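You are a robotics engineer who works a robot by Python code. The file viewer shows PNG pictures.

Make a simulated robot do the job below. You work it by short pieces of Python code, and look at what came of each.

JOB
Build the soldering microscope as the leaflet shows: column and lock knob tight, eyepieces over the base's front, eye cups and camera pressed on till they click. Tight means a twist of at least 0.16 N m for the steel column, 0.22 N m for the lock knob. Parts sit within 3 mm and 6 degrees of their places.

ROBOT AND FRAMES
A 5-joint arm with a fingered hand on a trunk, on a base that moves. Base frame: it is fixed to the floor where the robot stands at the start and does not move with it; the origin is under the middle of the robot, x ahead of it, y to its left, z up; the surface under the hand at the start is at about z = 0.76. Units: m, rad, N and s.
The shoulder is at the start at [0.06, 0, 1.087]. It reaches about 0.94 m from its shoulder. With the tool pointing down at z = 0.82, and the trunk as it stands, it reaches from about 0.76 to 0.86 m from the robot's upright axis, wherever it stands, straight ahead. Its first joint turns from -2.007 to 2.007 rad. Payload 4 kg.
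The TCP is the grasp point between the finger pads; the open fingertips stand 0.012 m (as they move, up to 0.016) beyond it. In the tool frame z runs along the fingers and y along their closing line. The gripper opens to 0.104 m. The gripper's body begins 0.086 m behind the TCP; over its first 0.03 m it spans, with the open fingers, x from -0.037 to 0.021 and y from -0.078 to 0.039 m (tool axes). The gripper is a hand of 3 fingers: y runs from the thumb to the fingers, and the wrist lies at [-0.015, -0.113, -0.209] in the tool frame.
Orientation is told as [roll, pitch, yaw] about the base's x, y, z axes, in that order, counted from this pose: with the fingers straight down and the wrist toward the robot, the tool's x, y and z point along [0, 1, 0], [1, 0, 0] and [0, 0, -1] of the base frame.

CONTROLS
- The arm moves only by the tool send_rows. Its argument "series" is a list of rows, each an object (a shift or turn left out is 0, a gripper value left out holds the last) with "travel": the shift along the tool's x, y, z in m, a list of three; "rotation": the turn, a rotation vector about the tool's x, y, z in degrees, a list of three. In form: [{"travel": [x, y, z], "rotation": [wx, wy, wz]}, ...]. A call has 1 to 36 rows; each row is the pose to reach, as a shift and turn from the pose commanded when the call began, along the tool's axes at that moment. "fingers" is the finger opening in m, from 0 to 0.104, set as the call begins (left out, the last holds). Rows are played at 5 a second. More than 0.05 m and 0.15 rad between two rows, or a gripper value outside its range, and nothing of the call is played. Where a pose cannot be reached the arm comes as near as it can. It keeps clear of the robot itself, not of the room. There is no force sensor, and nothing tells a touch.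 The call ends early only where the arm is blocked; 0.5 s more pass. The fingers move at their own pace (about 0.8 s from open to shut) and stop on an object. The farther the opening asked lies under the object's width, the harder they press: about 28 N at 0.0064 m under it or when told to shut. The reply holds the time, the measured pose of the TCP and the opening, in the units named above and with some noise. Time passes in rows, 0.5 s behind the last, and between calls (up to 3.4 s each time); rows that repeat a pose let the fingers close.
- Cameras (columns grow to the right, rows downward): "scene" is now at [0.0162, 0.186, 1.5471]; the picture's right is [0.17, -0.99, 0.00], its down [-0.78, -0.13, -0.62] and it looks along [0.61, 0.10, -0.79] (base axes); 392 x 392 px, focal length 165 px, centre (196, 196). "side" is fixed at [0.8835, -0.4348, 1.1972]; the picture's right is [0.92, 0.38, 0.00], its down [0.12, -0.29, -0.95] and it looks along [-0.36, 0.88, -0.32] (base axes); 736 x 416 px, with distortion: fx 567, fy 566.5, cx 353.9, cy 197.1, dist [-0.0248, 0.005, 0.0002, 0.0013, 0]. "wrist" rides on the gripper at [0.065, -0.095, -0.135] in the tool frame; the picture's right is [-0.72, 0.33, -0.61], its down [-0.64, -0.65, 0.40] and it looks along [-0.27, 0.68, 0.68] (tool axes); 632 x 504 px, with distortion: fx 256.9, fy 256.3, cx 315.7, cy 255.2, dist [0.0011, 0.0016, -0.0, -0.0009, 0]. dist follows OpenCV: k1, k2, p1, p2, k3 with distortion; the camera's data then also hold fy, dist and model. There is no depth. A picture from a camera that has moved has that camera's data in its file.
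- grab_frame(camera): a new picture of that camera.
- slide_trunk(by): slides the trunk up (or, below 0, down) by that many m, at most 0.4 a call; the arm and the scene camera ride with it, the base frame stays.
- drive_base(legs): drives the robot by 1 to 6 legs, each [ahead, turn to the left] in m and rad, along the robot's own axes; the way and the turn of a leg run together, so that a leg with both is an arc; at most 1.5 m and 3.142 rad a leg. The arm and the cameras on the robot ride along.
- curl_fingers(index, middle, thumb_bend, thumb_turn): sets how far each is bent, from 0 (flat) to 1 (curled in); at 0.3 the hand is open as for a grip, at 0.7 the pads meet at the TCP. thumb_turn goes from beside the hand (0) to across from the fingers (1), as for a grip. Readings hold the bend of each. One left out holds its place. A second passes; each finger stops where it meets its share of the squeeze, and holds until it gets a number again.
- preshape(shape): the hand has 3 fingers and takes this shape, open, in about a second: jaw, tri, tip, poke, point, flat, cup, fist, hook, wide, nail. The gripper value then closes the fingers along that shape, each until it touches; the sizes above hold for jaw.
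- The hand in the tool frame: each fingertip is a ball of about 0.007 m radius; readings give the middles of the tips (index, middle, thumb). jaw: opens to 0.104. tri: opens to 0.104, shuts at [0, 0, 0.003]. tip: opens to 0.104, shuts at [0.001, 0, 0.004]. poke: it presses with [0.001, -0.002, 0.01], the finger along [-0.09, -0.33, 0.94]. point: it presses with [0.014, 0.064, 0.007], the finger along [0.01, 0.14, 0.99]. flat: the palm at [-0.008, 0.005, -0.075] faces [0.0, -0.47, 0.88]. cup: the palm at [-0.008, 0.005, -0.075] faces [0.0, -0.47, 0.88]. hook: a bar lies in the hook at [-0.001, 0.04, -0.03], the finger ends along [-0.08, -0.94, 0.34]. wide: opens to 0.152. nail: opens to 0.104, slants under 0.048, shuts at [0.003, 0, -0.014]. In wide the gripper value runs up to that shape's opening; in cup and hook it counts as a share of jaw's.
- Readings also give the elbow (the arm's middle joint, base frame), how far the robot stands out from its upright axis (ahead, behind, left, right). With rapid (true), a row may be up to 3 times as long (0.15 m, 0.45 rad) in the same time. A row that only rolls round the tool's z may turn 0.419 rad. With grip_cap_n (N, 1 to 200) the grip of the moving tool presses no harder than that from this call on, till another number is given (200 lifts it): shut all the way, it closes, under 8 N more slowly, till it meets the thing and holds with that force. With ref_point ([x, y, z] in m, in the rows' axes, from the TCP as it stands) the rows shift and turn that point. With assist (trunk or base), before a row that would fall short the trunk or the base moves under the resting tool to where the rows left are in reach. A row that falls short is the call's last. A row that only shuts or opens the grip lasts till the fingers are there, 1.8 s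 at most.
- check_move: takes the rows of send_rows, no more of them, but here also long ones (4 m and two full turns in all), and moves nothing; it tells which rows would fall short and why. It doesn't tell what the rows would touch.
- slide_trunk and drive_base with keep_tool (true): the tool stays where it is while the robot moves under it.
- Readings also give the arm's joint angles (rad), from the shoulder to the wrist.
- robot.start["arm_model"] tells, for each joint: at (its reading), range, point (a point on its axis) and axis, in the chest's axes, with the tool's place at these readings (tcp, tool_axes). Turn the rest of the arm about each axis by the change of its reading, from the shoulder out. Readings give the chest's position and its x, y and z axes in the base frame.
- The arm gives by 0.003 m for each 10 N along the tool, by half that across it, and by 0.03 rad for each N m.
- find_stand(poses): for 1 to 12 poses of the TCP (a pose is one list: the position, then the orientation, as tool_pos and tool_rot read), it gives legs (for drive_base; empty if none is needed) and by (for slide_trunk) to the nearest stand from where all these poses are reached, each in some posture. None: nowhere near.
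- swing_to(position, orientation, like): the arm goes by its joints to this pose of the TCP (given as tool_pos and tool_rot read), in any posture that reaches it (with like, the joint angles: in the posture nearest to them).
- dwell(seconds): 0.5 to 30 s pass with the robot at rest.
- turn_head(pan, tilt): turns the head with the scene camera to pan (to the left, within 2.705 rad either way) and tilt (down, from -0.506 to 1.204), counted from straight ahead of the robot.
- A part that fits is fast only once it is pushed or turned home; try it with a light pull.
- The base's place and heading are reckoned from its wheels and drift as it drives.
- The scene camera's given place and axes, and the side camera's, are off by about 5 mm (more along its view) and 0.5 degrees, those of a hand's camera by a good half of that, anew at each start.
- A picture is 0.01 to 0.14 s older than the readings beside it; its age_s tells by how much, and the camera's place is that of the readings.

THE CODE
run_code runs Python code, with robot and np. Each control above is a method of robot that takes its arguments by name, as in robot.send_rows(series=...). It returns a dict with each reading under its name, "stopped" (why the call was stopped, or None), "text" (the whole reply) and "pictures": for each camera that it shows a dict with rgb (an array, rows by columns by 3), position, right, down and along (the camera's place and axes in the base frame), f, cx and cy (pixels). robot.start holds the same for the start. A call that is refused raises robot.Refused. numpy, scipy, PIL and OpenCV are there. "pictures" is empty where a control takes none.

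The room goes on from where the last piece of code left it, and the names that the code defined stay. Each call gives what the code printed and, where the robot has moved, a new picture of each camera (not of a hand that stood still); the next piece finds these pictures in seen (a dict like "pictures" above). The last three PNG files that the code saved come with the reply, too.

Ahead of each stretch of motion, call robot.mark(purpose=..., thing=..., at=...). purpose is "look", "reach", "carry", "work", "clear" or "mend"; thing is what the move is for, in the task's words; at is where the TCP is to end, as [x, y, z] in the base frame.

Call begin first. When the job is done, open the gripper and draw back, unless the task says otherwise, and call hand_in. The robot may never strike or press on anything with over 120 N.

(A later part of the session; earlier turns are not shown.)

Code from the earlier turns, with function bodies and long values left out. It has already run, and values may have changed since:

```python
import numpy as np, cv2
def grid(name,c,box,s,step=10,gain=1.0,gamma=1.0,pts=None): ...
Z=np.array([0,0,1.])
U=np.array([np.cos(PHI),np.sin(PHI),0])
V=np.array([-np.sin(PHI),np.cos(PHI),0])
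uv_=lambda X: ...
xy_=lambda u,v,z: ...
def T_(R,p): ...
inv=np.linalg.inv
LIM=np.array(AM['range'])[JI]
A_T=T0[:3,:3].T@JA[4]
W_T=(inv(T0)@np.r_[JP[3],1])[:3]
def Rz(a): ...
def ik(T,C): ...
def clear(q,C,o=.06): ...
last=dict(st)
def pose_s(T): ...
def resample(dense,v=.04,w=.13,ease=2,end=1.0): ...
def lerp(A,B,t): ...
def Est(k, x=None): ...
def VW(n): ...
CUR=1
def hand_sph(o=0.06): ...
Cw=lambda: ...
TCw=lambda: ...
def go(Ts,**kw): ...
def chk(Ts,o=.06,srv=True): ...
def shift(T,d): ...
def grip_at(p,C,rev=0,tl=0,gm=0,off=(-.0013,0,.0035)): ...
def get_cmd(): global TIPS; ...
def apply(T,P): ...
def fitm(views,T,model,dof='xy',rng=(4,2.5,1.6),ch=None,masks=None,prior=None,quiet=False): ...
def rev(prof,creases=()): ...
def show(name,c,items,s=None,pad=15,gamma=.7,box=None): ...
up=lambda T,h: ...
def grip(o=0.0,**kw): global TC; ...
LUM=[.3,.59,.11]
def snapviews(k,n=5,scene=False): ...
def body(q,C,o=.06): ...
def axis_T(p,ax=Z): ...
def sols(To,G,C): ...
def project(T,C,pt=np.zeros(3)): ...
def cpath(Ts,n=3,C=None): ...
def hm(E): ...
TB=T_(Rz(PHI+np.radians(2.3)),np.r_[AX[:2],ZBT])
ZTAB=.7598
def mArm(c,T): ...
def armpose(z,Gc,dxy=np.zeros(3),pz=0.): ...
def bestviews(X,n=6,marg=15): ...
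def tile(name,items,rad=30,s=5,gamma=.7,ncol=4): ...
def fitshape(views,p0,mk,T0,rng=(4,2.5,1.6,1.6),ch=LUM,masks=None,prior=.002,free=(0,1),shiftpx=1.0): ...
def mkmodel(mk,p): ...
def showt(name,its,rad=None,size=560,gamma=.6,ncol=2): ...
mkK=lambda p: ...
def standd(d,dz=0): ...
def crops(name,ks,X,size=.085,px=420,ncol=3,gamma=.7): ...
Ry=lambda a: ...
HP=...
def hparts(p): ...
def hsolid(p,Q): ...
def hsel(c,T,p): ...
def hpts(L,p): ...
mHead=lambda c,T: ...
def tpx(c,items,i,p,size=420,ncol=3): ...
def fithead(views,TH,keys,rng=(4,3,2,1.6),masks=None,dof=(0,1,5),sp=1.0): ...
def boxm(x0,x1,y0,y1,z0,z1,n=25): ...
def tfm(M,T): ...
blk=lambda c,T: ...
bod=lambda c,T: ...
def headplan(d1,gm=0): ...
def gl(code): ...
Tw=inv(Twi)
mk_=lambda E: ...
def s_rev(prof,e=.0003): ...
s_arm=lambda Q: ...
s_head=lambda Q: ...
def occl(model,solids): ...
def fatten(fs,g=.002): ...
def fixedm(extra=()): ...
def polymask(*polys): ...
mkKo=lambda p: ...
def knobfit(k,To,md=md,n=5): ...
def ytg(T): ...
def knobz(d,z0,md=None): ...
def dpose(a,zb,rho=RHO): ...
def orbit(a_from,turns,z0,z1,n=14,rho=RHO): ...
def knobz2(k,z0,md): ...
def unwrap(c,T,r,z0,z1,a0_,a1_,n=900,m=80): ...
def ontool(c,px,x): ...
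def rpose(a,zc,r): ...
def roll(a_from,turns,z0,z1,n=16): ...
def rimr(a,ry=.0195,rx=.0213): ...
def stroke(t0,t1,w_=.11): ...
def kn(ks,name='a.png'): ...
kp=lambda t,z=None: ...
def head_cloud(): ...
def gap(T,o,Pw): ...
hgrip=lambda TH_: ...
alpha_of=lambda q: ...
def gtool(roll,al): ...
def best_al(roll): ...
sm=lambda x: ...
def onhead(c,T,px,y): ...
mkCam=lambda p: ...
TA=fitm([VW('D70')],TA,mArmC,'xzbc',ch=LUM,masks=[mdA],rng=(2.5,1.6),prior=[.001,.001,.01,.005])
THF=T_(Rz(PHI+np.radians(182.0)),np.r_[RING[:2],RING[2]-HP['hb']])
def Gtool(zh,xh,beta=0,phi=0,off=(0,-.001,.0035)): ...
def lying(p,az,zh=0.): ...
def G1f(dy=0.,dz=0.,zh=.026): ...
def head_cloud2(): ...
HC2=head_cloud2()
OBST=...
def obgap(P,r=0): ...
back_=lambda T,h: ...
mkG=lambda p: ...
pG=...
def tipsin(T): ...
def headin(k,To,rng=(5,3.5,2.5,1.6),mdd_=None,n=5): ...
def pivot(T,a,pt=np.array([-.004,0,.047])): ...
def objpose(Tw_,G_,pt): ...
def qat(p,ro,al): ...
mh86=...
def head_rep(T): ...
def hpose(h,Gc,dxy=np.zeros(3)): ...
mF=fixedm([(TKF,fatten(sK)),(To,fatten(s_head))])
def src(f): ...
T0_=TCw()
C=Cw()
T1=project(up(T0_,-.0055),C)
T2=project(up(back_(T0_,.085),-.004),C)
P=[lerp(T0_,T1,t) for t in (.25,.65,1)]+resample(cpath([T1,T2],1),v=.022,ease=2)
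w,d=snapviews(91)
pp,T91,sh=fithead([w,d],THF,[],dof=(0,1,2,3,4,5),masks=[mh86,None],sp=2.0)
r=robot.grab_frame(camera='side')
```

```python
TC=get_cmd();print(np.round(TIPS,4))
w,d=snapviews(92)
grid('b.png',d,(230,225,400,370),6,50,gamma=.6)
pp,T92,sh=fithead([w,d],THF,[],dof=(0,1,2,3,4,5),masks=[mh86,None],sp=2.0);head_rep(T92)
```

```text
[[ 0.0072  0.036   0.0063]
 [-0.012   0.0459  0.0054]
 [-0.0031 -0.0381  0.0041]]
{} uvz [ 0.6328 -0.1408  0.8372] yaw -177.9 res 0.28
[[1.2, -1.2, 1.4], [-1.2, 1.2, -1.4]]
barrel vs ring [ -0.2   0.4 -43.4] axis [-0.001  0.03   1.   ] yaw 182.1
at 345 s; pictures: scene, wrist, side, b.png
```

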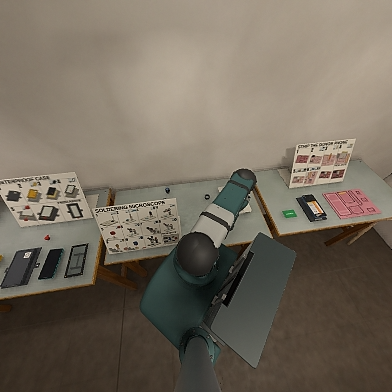

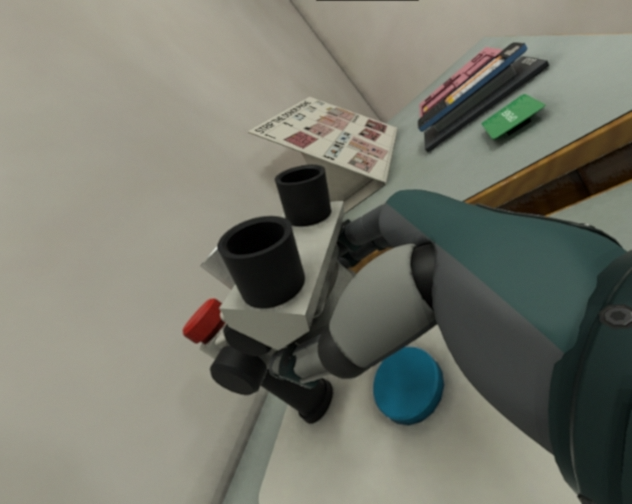

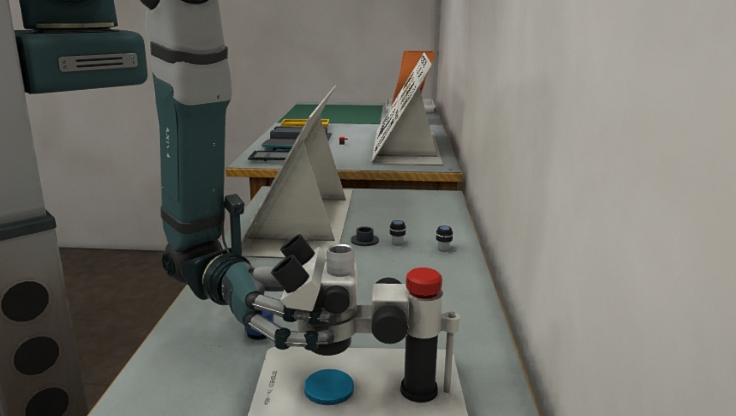

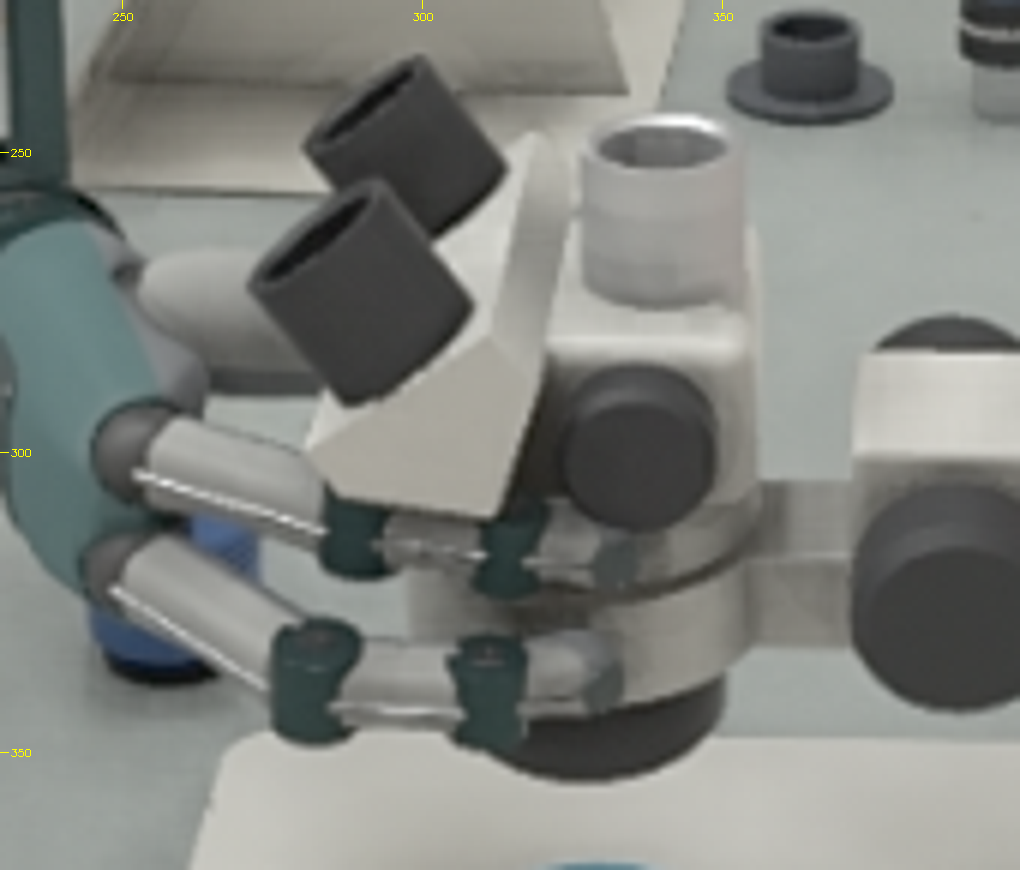

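```python
T0_=TCw();T1=project(up(T0_,-.003),Cw())
robot.mark(purpose='clear',thing='head',at=[float(x) for x in (inv(Est(CUR))@T1)[:3,3]])
go([lerp(T0_,T1,t) for t in (.5,1)]);print(np.round(TIPS,4))
w,d=snapviews(93)
grid('b.png',d,(230,225,400,370),6,50,gamma=.6)
pp,T93,sh=fithead([w,d],THF,[],dof=(0,1,2,3,4,5),masks=[mh86,None],sp=2.0);head_rep(T93)
```

```text
t 346.0 stopped None | meas uvz [ 0.63   -0.1684  0.8839] rpy [ 87.5  -0.4 -96.5] open 0.0762 bend [0.47, 0.4, 0.43, 1.0] q [ 1.513  1.569  1.735 -1.7    1.539] chest [0.1041, 0.1894, 1.272]
   cmd uvz [ 0.6296 -0.1685  0.8847] rpy [ 87.5  -0.5 -96.5] | cmd-want mm 0.1 mrad 0.1 | meas-cmd uvz mm [ 0.4  0.1 -0.8] rot mrad [1.4 0.1 0.1]
   world uvz [ 0.637  -0.1403  0.8839] rpy [ 87.5  -0.4 -94.2]
[[ 0.0072  0.035   0.0062]
 [-0.012   0.0459  0.0052]
 [-0.0031 -0.0389  0.0039]]
{} uvz [ 0.6329 -0.1388  0.836 ] yaw -179.4 res 0.28
[[1.3, -1.3, 1.0], [-1.3, 1.3, -1.0]]
barrel vs ring [  0.    2.5 -44.6] axis [0.002 0.006 1.   ] yaw 180.6
at 346 s; pictures: scene, wrist, side, b.png
```

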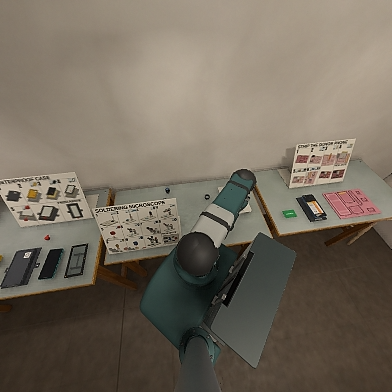

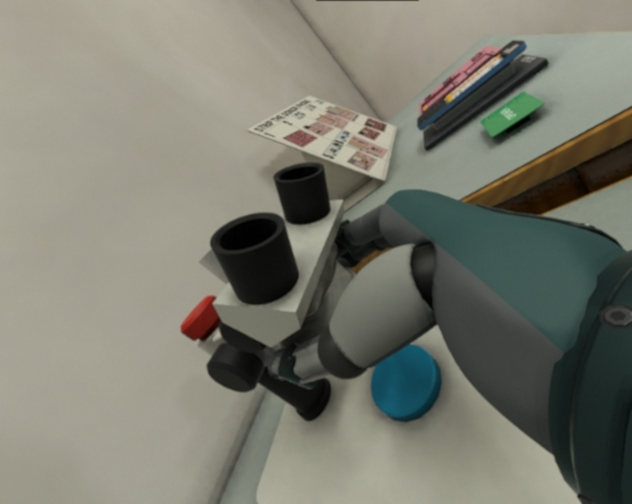

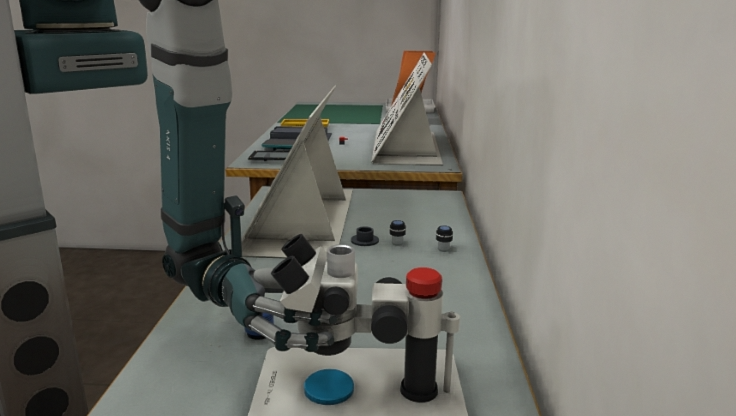

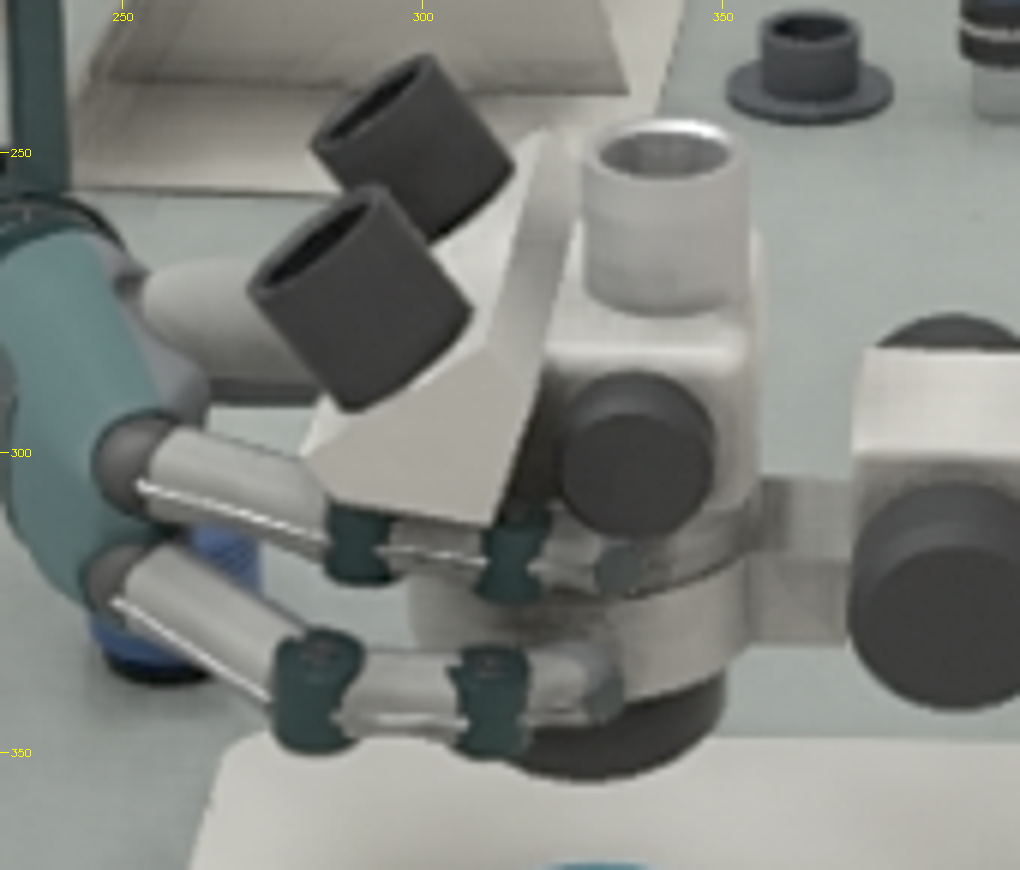

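```python
grid('c.png',w,(200,270,370,410),6,20,gamma=.55)
grid('a.png',w,(290,180,400,290),9,20,gamma=.45)
print(last['text']);tipsin(THF)
```

```text
t: 346.0
tool_pos: [0.6511, 0.0404, 0.8853]
tool_rot: [1.526, -0.006, -1.361]
opening: 0.0762
shape: jaw
bend: [0.47, 0.4, 0.43, 1.0]
fingertips: [[0.0071, 0.0358, 0.0067], [-0.0123, 0.046, 0.0052], [-0.0034, -0.0385, 0.0039]]
joint angles: [1.513, 1.569, 0.0, 1.735, 0.0, -1.7, 1.539]
elbow: [0.441, 0.0993, 1.2331]
joints allow a turn about the tool's z of: [0.175, 0.0]
trunk travel left (down, up): [-0.784, 0.206]
robot x, y, heading: [0.1078, 0.1883, 1.074]
stands out: [0.286, 0.286, 0.326, 0.594]
chest position: [0.1041, 0.1894, 1.272]
chest axes: [[0.4745, 0.8802, 0.0], [-0.8802, 0.4745, 0.0003], [0.0003, -0.0002, 1.0]]
head pan, tilt: [-0.949, 0.948]
tips in head [[-7.2, 35.5, 54.3], [-3.8, 45.5, 35.1], [-12.0, -38.7, 43.4]] [36.2 45.6 40.5]
at 346 s; pictures: c.png, a.png
```

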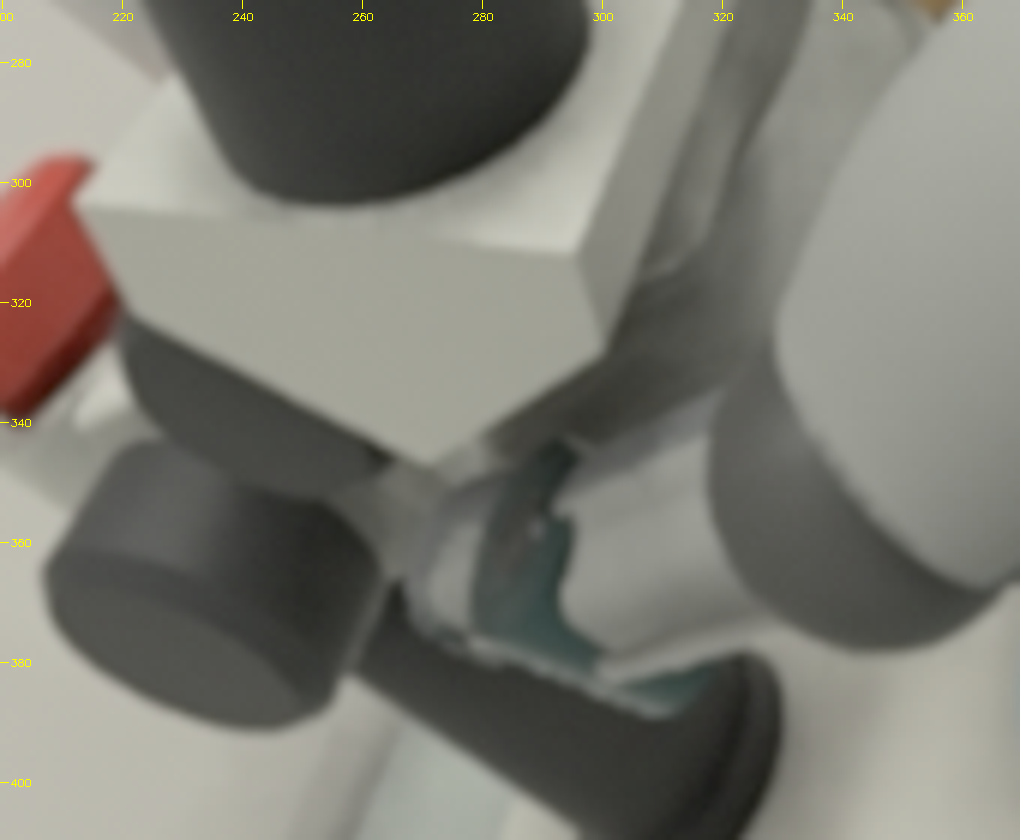

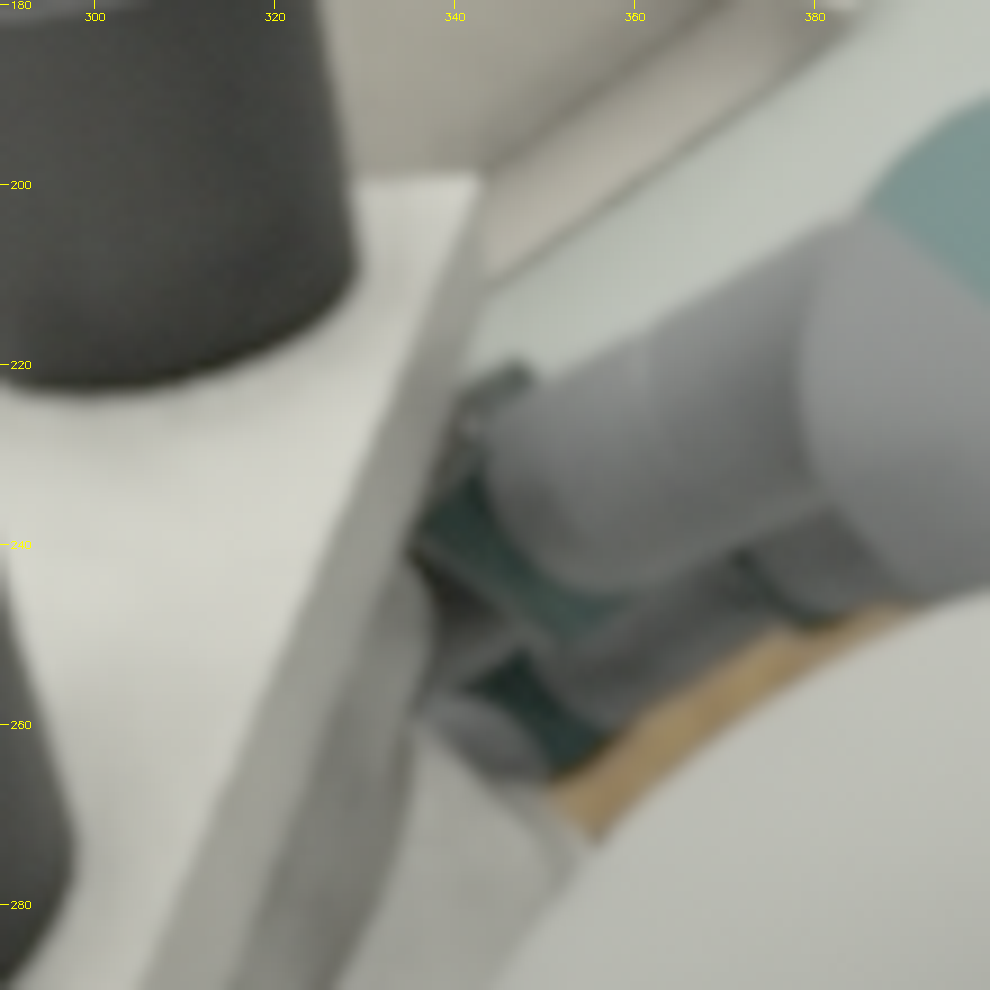

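```python
grip(.1);TC=get_cmd();print(np.round(TIPS,4))
```

```text
t 346.8 stopped None | meas uvz [ 0.6299 -0.1691  0.8846] rpy [ 87.5  -0.6 -96.6] open 0.0964 bend [0.31, 0.32, 0.34, 0.98] q [ 1.513  1.569  1.735 -1.703  1.538] chest [0.1046, 0.1906, 1.271]
   tips [[0.0061, 0.0564, 0.0034], [-0.0108, 0.0567, 0.0035], [-0.0003, -0.0582, 0.0026]]
[[ 0.0061  0.0571  0.0033]
 [-0.011   0.0568  0.0045]
 [-0.0001 -0.058   0.0024]]
at 347 s; pictures: scene, wrist, side
```

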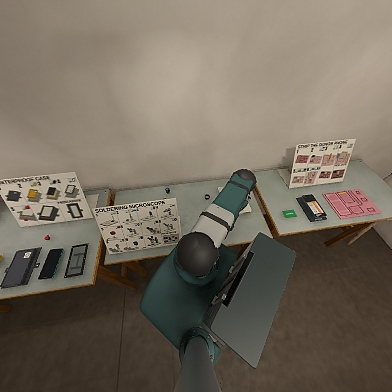

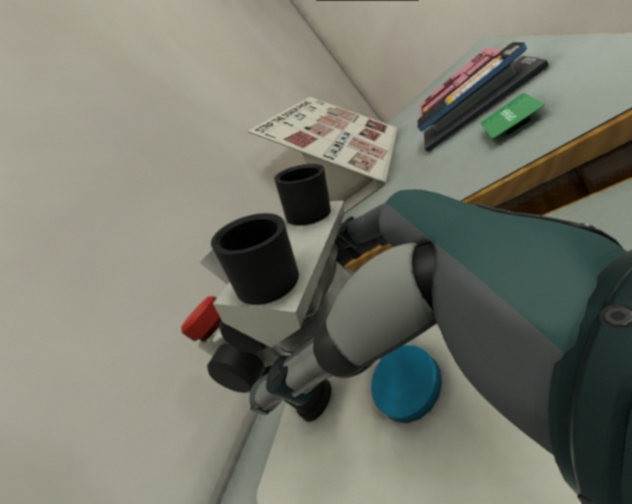

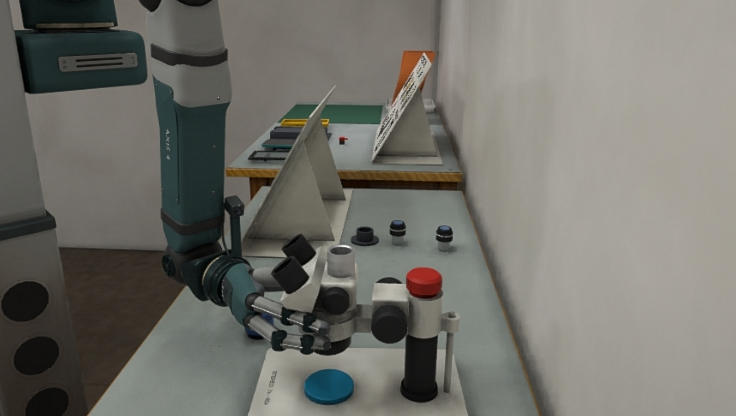

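```python
w,d=snapviews(94)
pp,T94,sh=fithead([w,d],THF,[],dof=(0,1,2,3,4,5),masks=[mh86,None],sp=2.0);head_rep(T94)
pp,T94b,sh2=fithead([d],THF,[],dof=(5,),sp=.5);head_rep(T94b)
showt('a.png',[(w,[(shift(T94,sh[0]),mHead)]),(d,[(shift(T94b,sh2[0]),mHead)])])
EP1=xy_(.713,.3366,ZTAB) if False else None
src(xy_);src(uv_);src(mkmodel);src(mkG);print(pG);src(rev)
```

```text
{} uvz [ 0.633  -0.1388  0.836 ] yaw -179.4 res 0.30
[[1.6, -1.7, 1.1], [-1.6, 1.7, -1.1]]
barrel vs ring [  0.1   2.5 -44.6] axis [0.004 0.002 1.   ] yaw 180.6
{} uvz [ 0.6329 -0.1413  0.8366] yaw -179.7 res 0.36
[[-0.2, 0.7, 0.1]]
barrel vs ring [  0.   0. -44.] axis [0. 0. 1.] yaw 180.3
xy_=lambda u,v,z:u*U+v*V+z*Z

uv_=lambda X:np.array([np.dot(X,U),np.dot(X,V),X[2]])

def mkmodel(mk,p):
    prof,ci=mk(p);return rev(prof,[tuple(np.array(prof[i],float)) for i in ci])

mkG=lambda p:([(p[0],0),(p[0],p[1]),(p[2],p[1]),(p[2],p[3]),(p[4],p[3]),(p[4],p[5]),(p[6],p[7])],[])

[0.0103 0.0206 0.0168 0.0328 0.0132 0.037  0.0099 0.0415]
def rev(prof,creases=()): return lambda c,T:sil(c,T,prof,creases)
at 347 s; pictures: a.png
```

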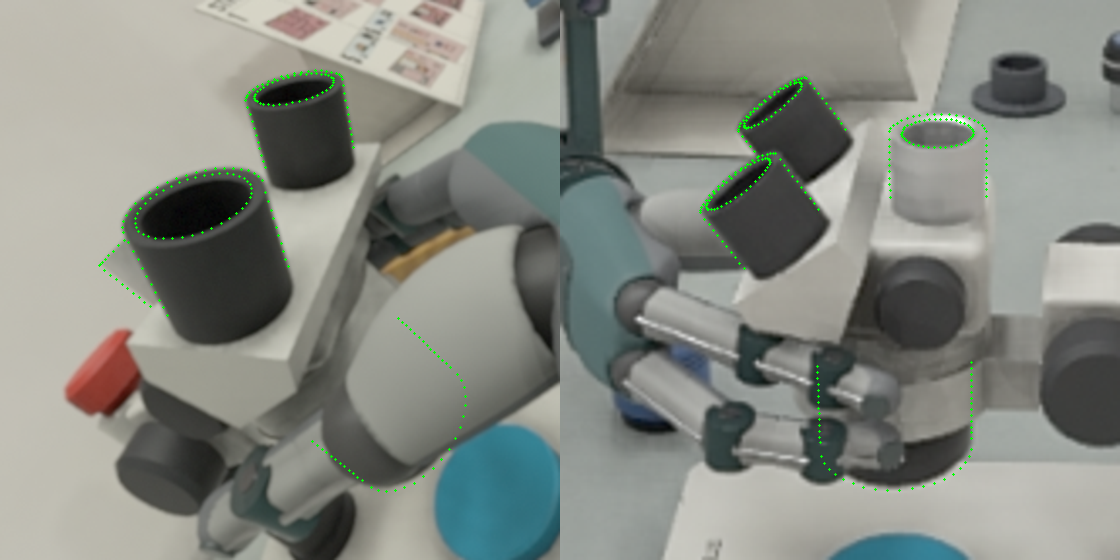

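```python
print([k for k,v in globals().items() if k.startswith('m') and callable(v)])
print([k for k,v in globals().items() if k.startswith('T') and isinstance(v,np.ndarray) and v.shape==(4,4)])
yw=lambda T:np.degrees(np.arctan2(*uv_(T[:3,0])[[1,0]]))%360
print('TB',np.round(uv_(TB[:3,3]),4),yw(TB),'TA',np.round(uv_(TA[:3,3]),4),yw(TA))
a=VW('D88')['rgb'].astype(float);b=VW('D94')['rgb'].astype(float)
import cv2
def shiftof(a,b,box):
    x0,y0,x1,y1=box;A=a[y0:y1,x0:x1].mean(2).astype(np.float32);B=b[y0:y1,x0:x1].mean(2).astype(np.float32)
    M=np.eye(2,3,dtype=np.float32);cc,M=cv2.findTransformECC(A,B,M,cv2.MOTION_TRANSLATION,(3,100,1e-6),None,1);return np.round(M[:,2],2),round(cc,3)
for k in ('D89','D90','D92','D93','D94'):
    b=VW(k)['rgb'].astype(float);print(k,'block',shiftof(a,b,(364,272,410,348)),'knob',shiftof(a,b,(408,262,448,300)),'rod',shiftof(a,b,(440,300,465,380)),'plate',shiftof(a,b,(298,365,360,408)))
```

```text
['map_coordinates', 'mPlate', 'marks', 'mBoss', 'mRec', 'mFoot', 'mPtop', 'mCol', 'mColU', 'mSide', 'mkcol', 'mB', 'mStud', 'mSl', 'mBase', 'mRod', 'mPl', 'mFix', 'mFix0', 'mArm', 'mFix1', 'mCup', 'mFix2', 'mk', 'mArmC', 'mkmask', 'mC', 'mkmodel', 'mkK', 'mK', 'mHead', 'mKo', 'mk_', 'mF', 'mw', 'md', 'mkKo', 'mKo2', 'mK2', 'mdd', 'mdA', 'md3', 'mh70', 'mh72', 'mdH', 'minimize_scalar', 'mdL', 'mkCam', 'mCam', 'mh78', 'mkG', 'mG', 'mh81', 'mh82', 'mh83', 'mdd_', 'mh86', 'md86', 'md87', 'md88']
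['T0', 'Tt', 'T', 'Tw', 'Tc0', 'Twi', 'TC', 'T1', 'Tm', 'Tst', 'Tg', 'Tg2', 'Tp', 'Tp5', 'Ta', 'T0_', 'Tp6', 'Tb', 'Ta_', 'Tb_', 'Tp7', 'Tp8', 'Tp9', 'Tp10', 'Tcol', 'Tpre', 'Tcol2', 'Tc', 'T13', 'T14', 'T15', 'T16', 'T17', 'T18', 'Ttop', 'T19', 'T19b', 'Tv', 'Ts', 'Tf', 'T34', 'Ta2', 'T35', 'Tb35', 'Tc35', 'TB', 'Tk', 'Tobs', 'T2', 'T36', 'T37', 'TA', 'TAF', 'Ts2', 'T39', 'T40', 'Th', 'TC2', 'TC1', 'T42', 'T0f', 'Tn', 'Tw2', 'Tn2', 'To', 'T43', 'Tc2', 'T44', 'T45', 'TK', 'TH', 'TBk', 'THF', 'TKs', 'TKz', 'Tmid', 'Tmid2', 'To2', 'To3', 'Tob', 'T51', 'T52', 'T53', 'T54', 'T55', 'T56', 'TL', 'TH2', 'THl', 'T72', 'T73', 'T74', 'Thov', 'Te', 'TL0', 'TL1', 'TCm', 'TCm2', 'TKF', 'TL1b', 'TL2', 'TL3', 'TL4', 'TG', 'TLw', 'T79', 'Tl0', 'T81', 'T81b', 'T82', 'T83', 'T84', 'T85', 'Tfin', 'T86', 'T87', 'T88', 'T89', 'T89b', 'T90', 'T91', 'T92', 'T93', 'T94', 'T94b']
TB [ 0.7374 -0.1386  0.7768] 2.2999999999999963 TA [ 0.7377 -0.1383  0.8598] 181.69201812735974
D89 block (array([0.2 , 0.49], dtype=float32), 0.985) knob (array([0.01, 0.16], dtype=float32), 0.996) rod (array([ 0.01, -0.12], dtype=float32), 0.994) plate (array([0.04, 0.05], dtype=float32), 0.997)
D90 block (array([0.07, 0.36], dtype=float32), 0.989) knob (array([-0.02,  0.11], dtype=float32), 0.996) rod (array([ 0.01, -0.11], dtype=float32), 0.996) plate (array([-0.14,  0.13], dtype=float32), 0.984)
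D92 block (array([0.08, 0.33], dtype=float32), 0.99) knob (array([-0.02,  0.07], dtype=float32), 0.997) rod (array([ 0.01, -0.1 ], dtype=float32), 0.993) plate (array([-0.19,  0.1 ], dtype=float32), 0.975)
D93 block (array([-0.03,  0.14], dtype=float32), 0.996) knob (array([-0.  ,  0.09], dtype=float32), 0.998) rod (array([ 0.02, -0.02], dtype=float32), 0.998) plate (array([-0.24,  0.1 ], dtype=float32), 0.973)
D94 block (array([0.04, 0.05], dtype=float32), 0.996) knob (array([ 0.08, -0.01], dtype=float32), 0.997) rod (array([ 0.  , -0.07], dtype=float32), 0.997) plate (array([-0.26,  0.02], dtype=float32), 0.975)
at 347 s; pictures: none, as the robot has not moved
```

```python
for k in ('D60','D69','D75','D78','D80','D86','D88'):
    try:
        b=VW(k)['rgb'].astype(float);a=VW('D94')['rgb'].astype(float);print(k,'block 94 vs',shiftof(b,a,(364,272,410,348)))
    except Exception as e: print(k,type(e))
E1=xy_(.713,.3366,.785);E2=xy_(.8018,.3147,.785)
print(bestviews(E1)[:10]);print(bestviews(E2)[:10])
ks=[r[1] for r in bestviews(E1)[:8]]+['D94'];crops('a.png',ks,E1,size=.035,px=330)
ks2=[r[1] for r in bestviews(E2)[:8]]+['D94'];crops('b.png',ks2,E2,size=.035,px=330);print(ks,ks2)
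```

```text
D60 block 94 vs (array([-0.07, -0.41], dtype=float32), 0.943)
D69 block 94 vs (array([ 0.28, -0.22], dtype=float32), 0.924)
D75 block 94 vs (array([ 0.09, -0.13], dtype=float32), 0.973)
D78 block 94 vs (array([ 0.08, -0.02], dtype=float32), 0.974)
D80 block 94 vs (array([ 0.01, -0.04], dtype=float32), 0.876)
D86 block 94 vs (array([ 0.04, -0.1 ], dtype=float32), 0.985)
D88 block 94 vs (array([0.04, 0.05], dtype=float32), 0.996)
[(np.float64(0.66), 'W12', array([144., 339.])), (np.float64(0.66), 'W13', array([144., 339.])), (np.float64(0.75), 'W11', array([110., 338.])), (np.float64(0.78), 'W14', array([117., 339.])), (np.float64(0.86), 'W3', array([280., 480.])), (np.float64(0.89), 'W39', array([392., 429.])), (np.float64(0.99), 'W38', array([351., 423.])), (np.float64(1.07), 'W79', array([606., 253.])), (np.float64(1.21), 'W78', array([551., 268.])), (np.float64(1.3), 'W40', array([276., 417.]))]
[(np.float64(0.72), 'W5', array([421., 400.])), (np.float64(0.73), 'W4', array([424., 397.])), (np.float64(0.74), 'W7', array([420., 390.])), (np.float64(0.84), 'W85', array([121.,  21.])), (np.float64(1.11), 'W3', array([343., 411.])), (np.float64(1.28), 'W78', array([567., 332.])), (np.float64(1.64), 'W23', array([556., 259.])), (np.float64(1.64), 'W26', array([537., 366.])), (np.float64(1.64), 'W28', array([535., 370.])), (np.float64(1.65), 'W24', array([536., 365.]))]
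['W12', 'W13', 'W11', 'W14', 'W3', 'W39', 'W38', 'W79', 'D94'] ['W5', 'W4', 'W7', 'W85', 'W3', 'W78', 'W23', 'W26', 'D94']
at 347 s; pictures: a.png, b.png
```

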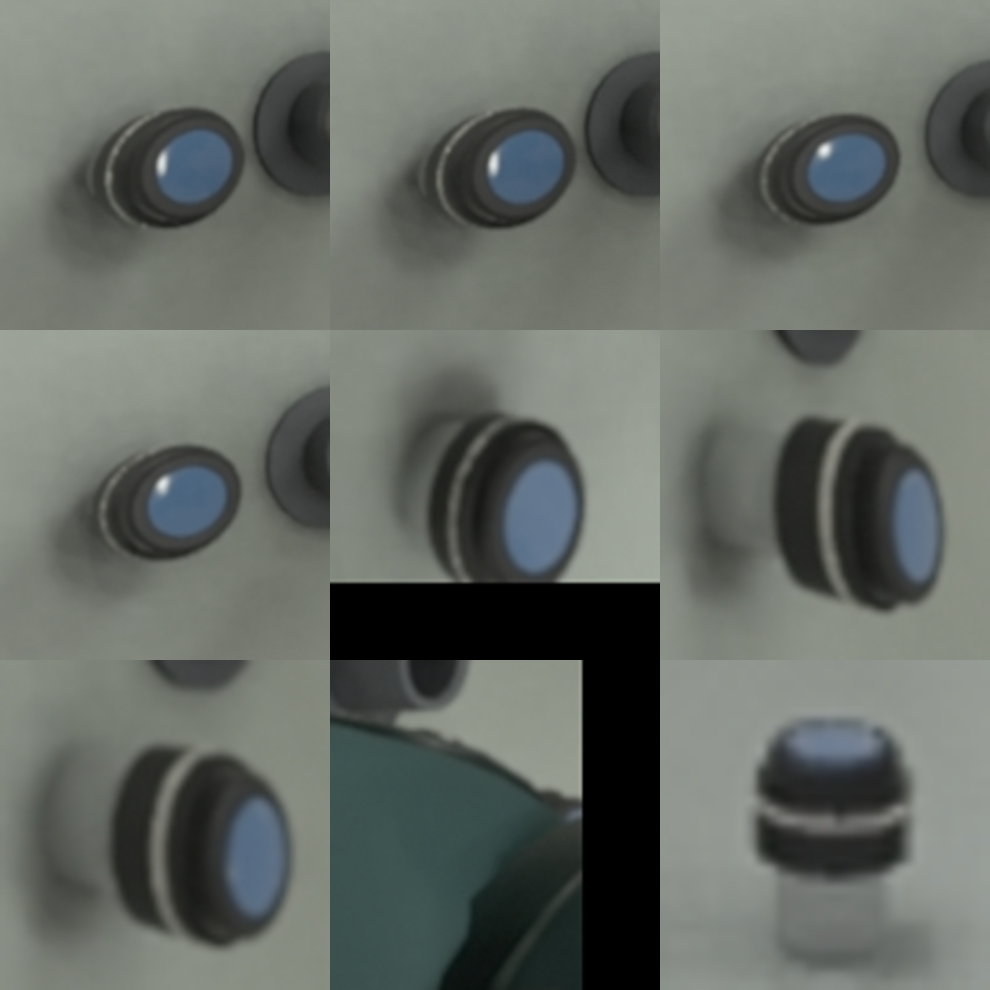

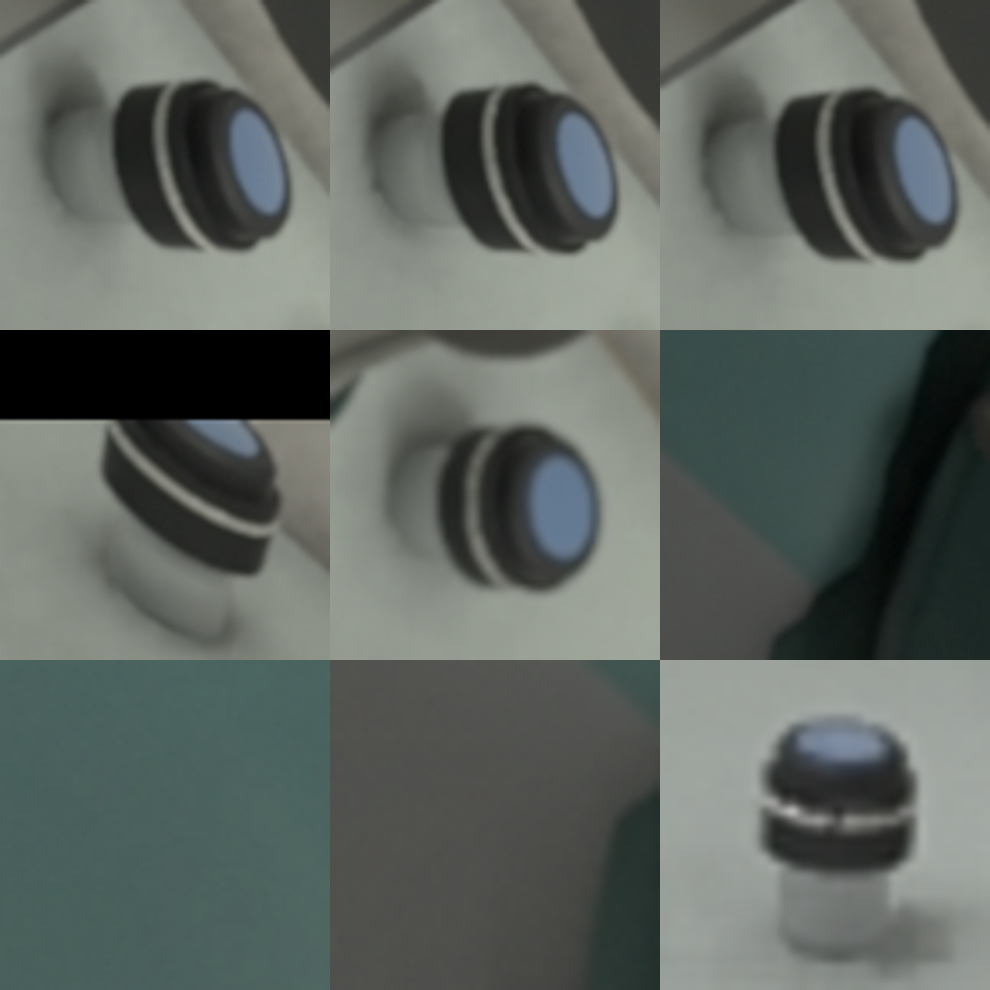

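```python
mkE=lambda p:([(p[0],0),(p[0],p[1]),(p[2],p[1]),(p[2],p[3]),(p[4],p[3]),(p[4],p[5]),(p[6],p[5]+.0002)],[2,6])
TE2=axis_T(xy_(.8018,.3147,ZTAB));TE1=axis_T(xy_(.713,.3366,ZTAB))
vs=[VW(k) for k in ('W5','W4','W7','W3','D94')]
pE,TE2,sp=fitshape(vs,[.011,.020,.015,.038,.0125,.044,.009],mkE,TE2,shiftpx=2.0)
mE=mkmodel(mkE,pE)
vs1=[VW(k) for k in ('W12','W39','W38','W11','D94')]
pE1,TE1,sp1=fitshape(vs1,pE,mkE,TE1,shiftpx=2.0)
def shc(c,s): 
    c=dict(c);c['cx']=c['cx']+s[0];c['cy']=c['cy']+s[1];return c
showt('a.png',[(shc(c,s),[(TE2,mE)]) for c,s in zip(vs,sp)][::2]+[(shc(c,s),[(TE1,mE)]) for c,s in zip(vs1,sp1)][:3],size=400,ncol=3)
```

```text
shape mm [11.3 21.5 15.5 37.5 12.1 44.6  9.5] uvz [0.8034 0.3116 0.7598] px [-0.5  0.3 -1.3 -0.1 -0.7  0.3 -1.   0.2 -0.8 -0.8] res 0.28
shape mm [11.2 22.4 15.4 39.3 11.8 45.7  9.1] uvz [0.7136 0.3354 0.7598] px [ 0.3  1.1 -0.1  1.   0.3  1.3 -0.   1.2 -0.2 -0.2] res 0.22
at 347 s; pictures: a.png
```

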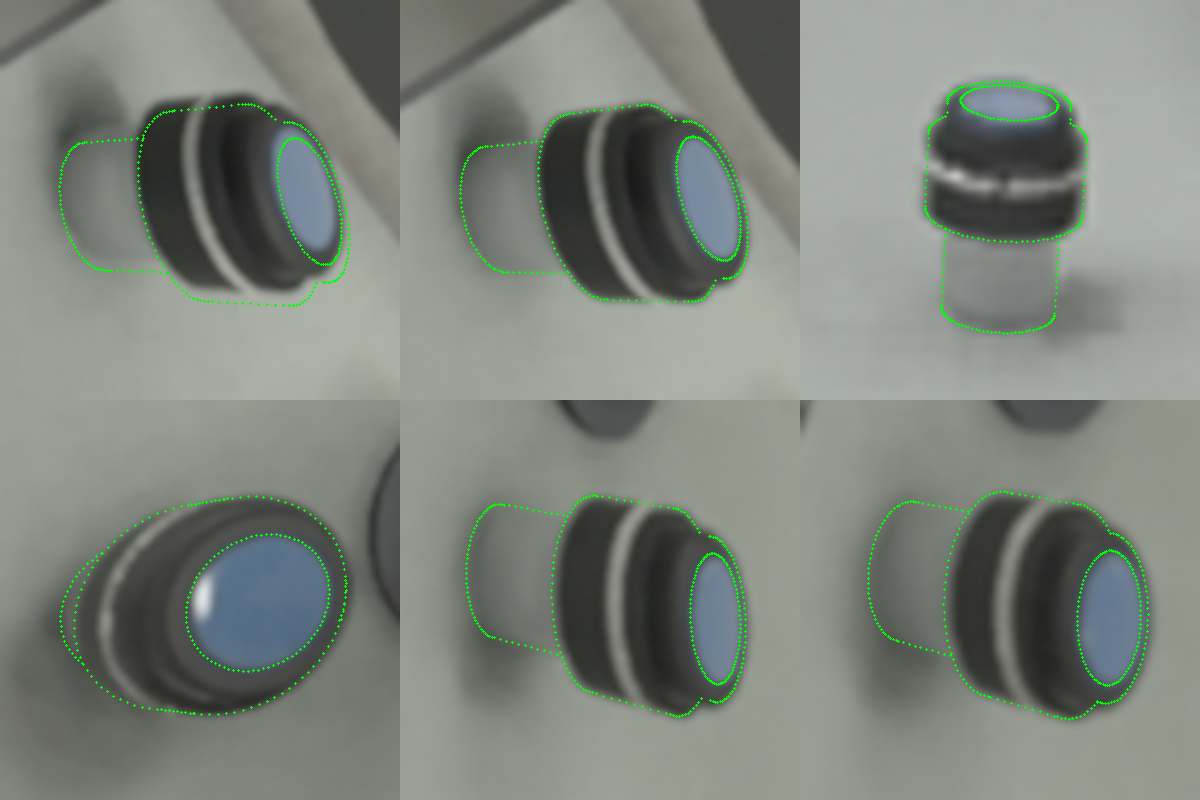

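```python
pE=np.array([.0112,.022,.0154,.0385,.012,.0451,.0093]);mE=mkmodel(mkE,pE)
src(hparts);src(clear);print(LIM,W_T,A_T)
THS=T_(Rz(np.radians(-1.5))@THF[:3,:3],THF[:3,3]+.0005*V);head_rep(THS)
hp=hparts(HP);print({k:(type(v)) for k,v in hp.items()} if isinstance(hp,dict) else type(hp))
```

```text
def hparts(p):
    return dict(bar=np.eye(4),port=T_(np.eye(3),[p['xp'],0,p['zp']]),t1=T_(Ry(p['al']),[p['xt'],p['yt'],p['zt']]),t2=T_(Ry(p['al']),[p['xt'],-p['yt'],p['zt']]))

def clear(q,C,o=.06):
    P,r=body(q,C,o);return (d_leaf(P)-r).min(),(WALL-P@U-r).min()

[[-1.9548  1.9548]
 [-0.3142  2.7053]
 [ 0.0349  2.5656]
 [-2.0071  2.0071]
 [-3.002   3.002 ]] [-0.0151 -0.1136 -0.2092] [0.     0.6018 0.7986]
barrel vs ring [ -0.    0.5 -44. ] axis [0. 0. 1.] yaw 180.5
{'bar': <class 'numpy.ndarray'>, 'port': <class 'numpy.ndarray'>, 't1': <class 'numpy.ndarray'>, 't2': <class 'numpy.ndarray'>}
at 347 s; pictures: none, as the robot has not moved
```

```python
C=Cw();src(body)
def tube(TH_,k): return TH_@hp[k]
def epin(TH_,k,h=0): return tube(TH_,k)@T_(np.eye(3),[0,0,-pE[1]+h])
for k in('t1','t2'): print(k,np.round(uv_(tube(THS,k)[:3,3]),4),np.round(uv_(tube(THS,k)[:3,2]),3))
HCw=apply(THS,HC2)
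for nm,TE,gm in(('ep1',TE1,.13),('ep2',TE2,0.)):
  for tl in (0,):
    Tg=grip_at(TE[:3,3]+[0,0,.0305],C,0,tl,gm,off=(-.002,-.001,.0035));q=ik(Tg,C)[0];G=inv(Tg)@TE
    print(nm,pose_s(Tg),np.round(q,2),np.round(clear(q,C,.05),3))
    for k in('t1','t2'):
        for T,q in sols(epin(THS,k),G,C):
            P,r=body(q,C,.05)
            print('   ',k,np.round(q,2),'y',np.round(uv_(T[:3,1]),2),'wrist',np.round(uv_(apply(T,W_T)),3),'cam',np.round(uv_(apply(T,Tw[:3,3])),3),'gap head %.3f'%gap(T,.031,HCw),np.round(clear(q,C,.05),3))
```

```text
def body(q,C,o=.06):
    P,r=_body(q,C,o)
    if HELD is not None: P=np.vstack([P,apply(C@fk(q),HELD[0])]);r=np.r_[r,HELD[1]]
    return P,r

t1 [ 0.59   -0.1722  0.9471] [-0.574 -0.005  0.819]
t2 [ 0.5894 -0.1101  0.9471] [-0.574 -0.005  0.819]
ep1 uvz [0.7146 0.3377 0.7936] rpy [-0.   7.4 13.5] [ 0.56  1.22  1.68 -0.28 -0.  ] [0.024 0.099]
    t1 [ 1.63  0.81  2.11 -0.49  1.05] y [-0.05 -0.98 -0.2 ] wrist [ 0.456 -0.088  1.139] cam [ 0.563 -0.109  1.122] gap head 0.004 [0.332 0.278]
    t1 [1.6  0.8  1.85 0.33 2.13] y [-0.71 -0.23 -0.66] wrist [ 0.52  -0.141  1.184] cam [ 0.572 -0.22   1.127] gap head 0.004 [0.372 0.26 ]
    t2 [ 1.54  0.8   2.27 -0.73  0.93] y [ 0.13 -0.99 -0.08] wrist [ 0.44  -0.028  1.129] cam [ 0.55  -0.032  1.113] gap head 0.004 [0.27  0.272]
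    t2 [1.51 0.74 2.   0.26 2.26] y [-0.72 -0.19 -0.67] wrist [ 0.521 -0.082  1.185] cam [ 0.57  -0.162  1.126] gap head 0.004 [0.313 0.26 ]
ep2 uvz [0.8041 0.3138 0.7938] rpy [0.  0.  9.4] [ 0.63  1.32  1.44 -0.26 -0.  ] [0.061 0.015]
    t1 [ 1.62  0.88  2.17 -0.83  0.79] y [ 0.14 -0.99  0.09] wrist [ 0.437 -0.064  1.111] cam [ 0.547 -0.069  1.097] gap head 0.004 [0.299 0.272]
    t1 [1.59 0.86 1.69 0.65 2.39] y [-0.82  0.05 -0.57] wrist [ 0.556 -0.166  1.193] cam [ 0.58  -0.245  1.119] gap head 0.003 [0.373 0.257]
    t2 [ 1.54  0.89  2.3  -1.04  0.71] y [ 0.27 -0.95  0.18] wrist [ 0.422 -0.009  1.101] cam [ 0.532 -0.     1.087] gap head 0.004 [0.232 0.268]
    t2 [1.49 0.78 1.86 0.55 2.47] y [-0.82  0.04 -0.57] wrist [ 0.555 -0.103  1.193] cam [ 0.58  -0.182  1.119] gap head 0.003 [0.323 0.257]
at 347 s; pictures: none, as the robot has not moved
```

```python
T0_=TCw();C=Cw()
T2=project(shift(T0_,-.088*U+.004*V+.002*Z),C)
P=resample(cpath([T0_,T2],1),v=.028,ease=2)
chk(P,.1);print([round(gap(T,.1,HCw),4) for T in P]);print(np.round(ik(T2,C)[0],2))
robot.mark(purpose='clear',thing='head',at=[float(x) for x in (inv(Est(CUR))@T2)[:3,3]])
go(P);w,d=snapviews(95)
```

```text
rows 6 leaflet 0.216 wall 0.230 oop 0.0002 limit 0.11 q4min 1.75
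every row is in reach
[np.float64(0.0012), np.float64(0.0042), np.float64(0.009), np.float64(0.0183), np.float64(0.0271), np.float64(0.0322)]
[ 1.63  1.6   1.9  -1.9   1.54]
t 348.7 stopped None | meas uvz [ 0.5413 -0.163   0.8875] rpy [  87.5   -0.5 -103. ] open 0.0964 bend [0.32, 0.32, 0.34, 0.97] q [ 1.628  1.592  1.902 -1.894  1.538] chest [0.1046, 0.1906, 1.271]
   cmd uvz [ 0.5418 -0.161   0.8867] rpy [  87.4   -0.6 -103. ] | cmd-want mm 0.2 mrad 0.6 | meas-cmd uvz mm [-0.6 -1.9  0.8] rot mrad [ 1.4 -3.1  0.6]
   world uvz [ 0.5482 -0.1384  0.8875] rpy [  87.5   -0.5 -100.7]
at 349 s; pictures: scene, wrist, side
```

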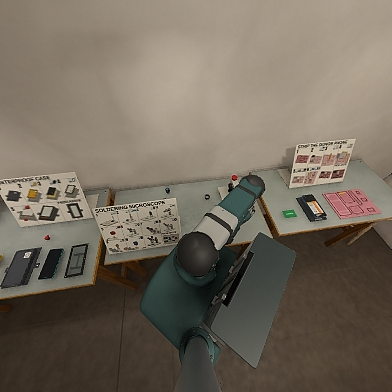

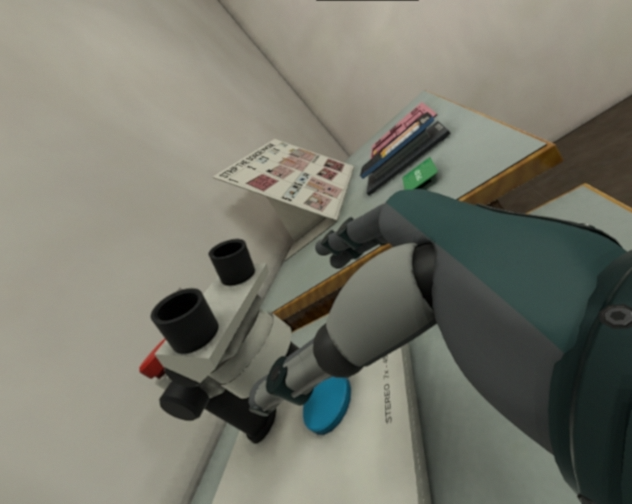

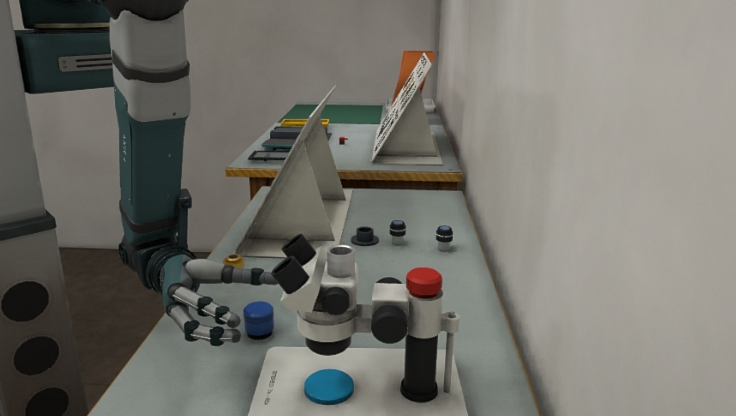

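```python
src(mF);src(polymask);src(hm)
pp,T95,sh=fithead([w,d],THS,[],dof=(0,1,2,3,4,5),masks=[hm,None],sp=2.0);head_rep(T95)
pp,T95b,sh2=fithead([d],THS,[],dof=(5,),sp=1.5);head_rep(T95b)
TAd=fitm([d],TA,mArm,'c',ch=LUM);print(yw(TAd))
show('a.png',d,[(shift(T95b,sh2[0]),mHead),(TAd,mArm)],box=(255,220,475,370),s=5)
show('b.png',w,[(shift(T95,sh[0]),mHead),(TB,mF)],box=(120,220,440,504),s=3)
```

```text
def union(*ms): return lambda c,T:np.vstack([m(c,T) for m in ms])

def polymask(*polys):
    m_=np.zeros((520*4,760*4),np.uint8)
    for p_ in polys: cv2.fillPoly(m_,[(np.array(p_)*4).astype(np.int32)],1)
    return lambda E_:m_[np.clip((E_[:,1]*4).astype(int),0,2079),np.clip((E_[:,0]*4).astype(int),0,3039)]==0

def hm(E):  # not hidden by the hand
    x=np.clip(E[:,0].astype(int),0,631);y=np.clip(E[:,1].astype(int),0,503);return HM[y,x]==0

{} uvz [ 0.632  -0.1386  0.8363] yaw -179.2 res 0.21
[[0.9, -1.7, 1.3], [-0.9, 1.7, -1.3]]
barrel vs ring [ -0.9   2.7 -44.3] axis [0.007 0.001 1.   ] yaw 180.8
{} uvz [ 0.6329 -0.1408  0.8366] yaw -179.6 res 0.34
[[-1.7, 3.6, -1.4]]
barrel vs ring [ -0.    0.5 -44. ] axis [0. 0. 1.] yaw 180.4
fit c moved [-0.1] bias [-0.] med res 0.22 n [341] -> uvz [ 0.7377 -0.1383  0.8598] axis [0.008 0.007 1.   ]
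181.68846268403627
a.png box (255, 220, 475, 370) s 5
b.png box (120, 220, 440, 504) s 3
at 349 s; pictures: a.png, b.png
```

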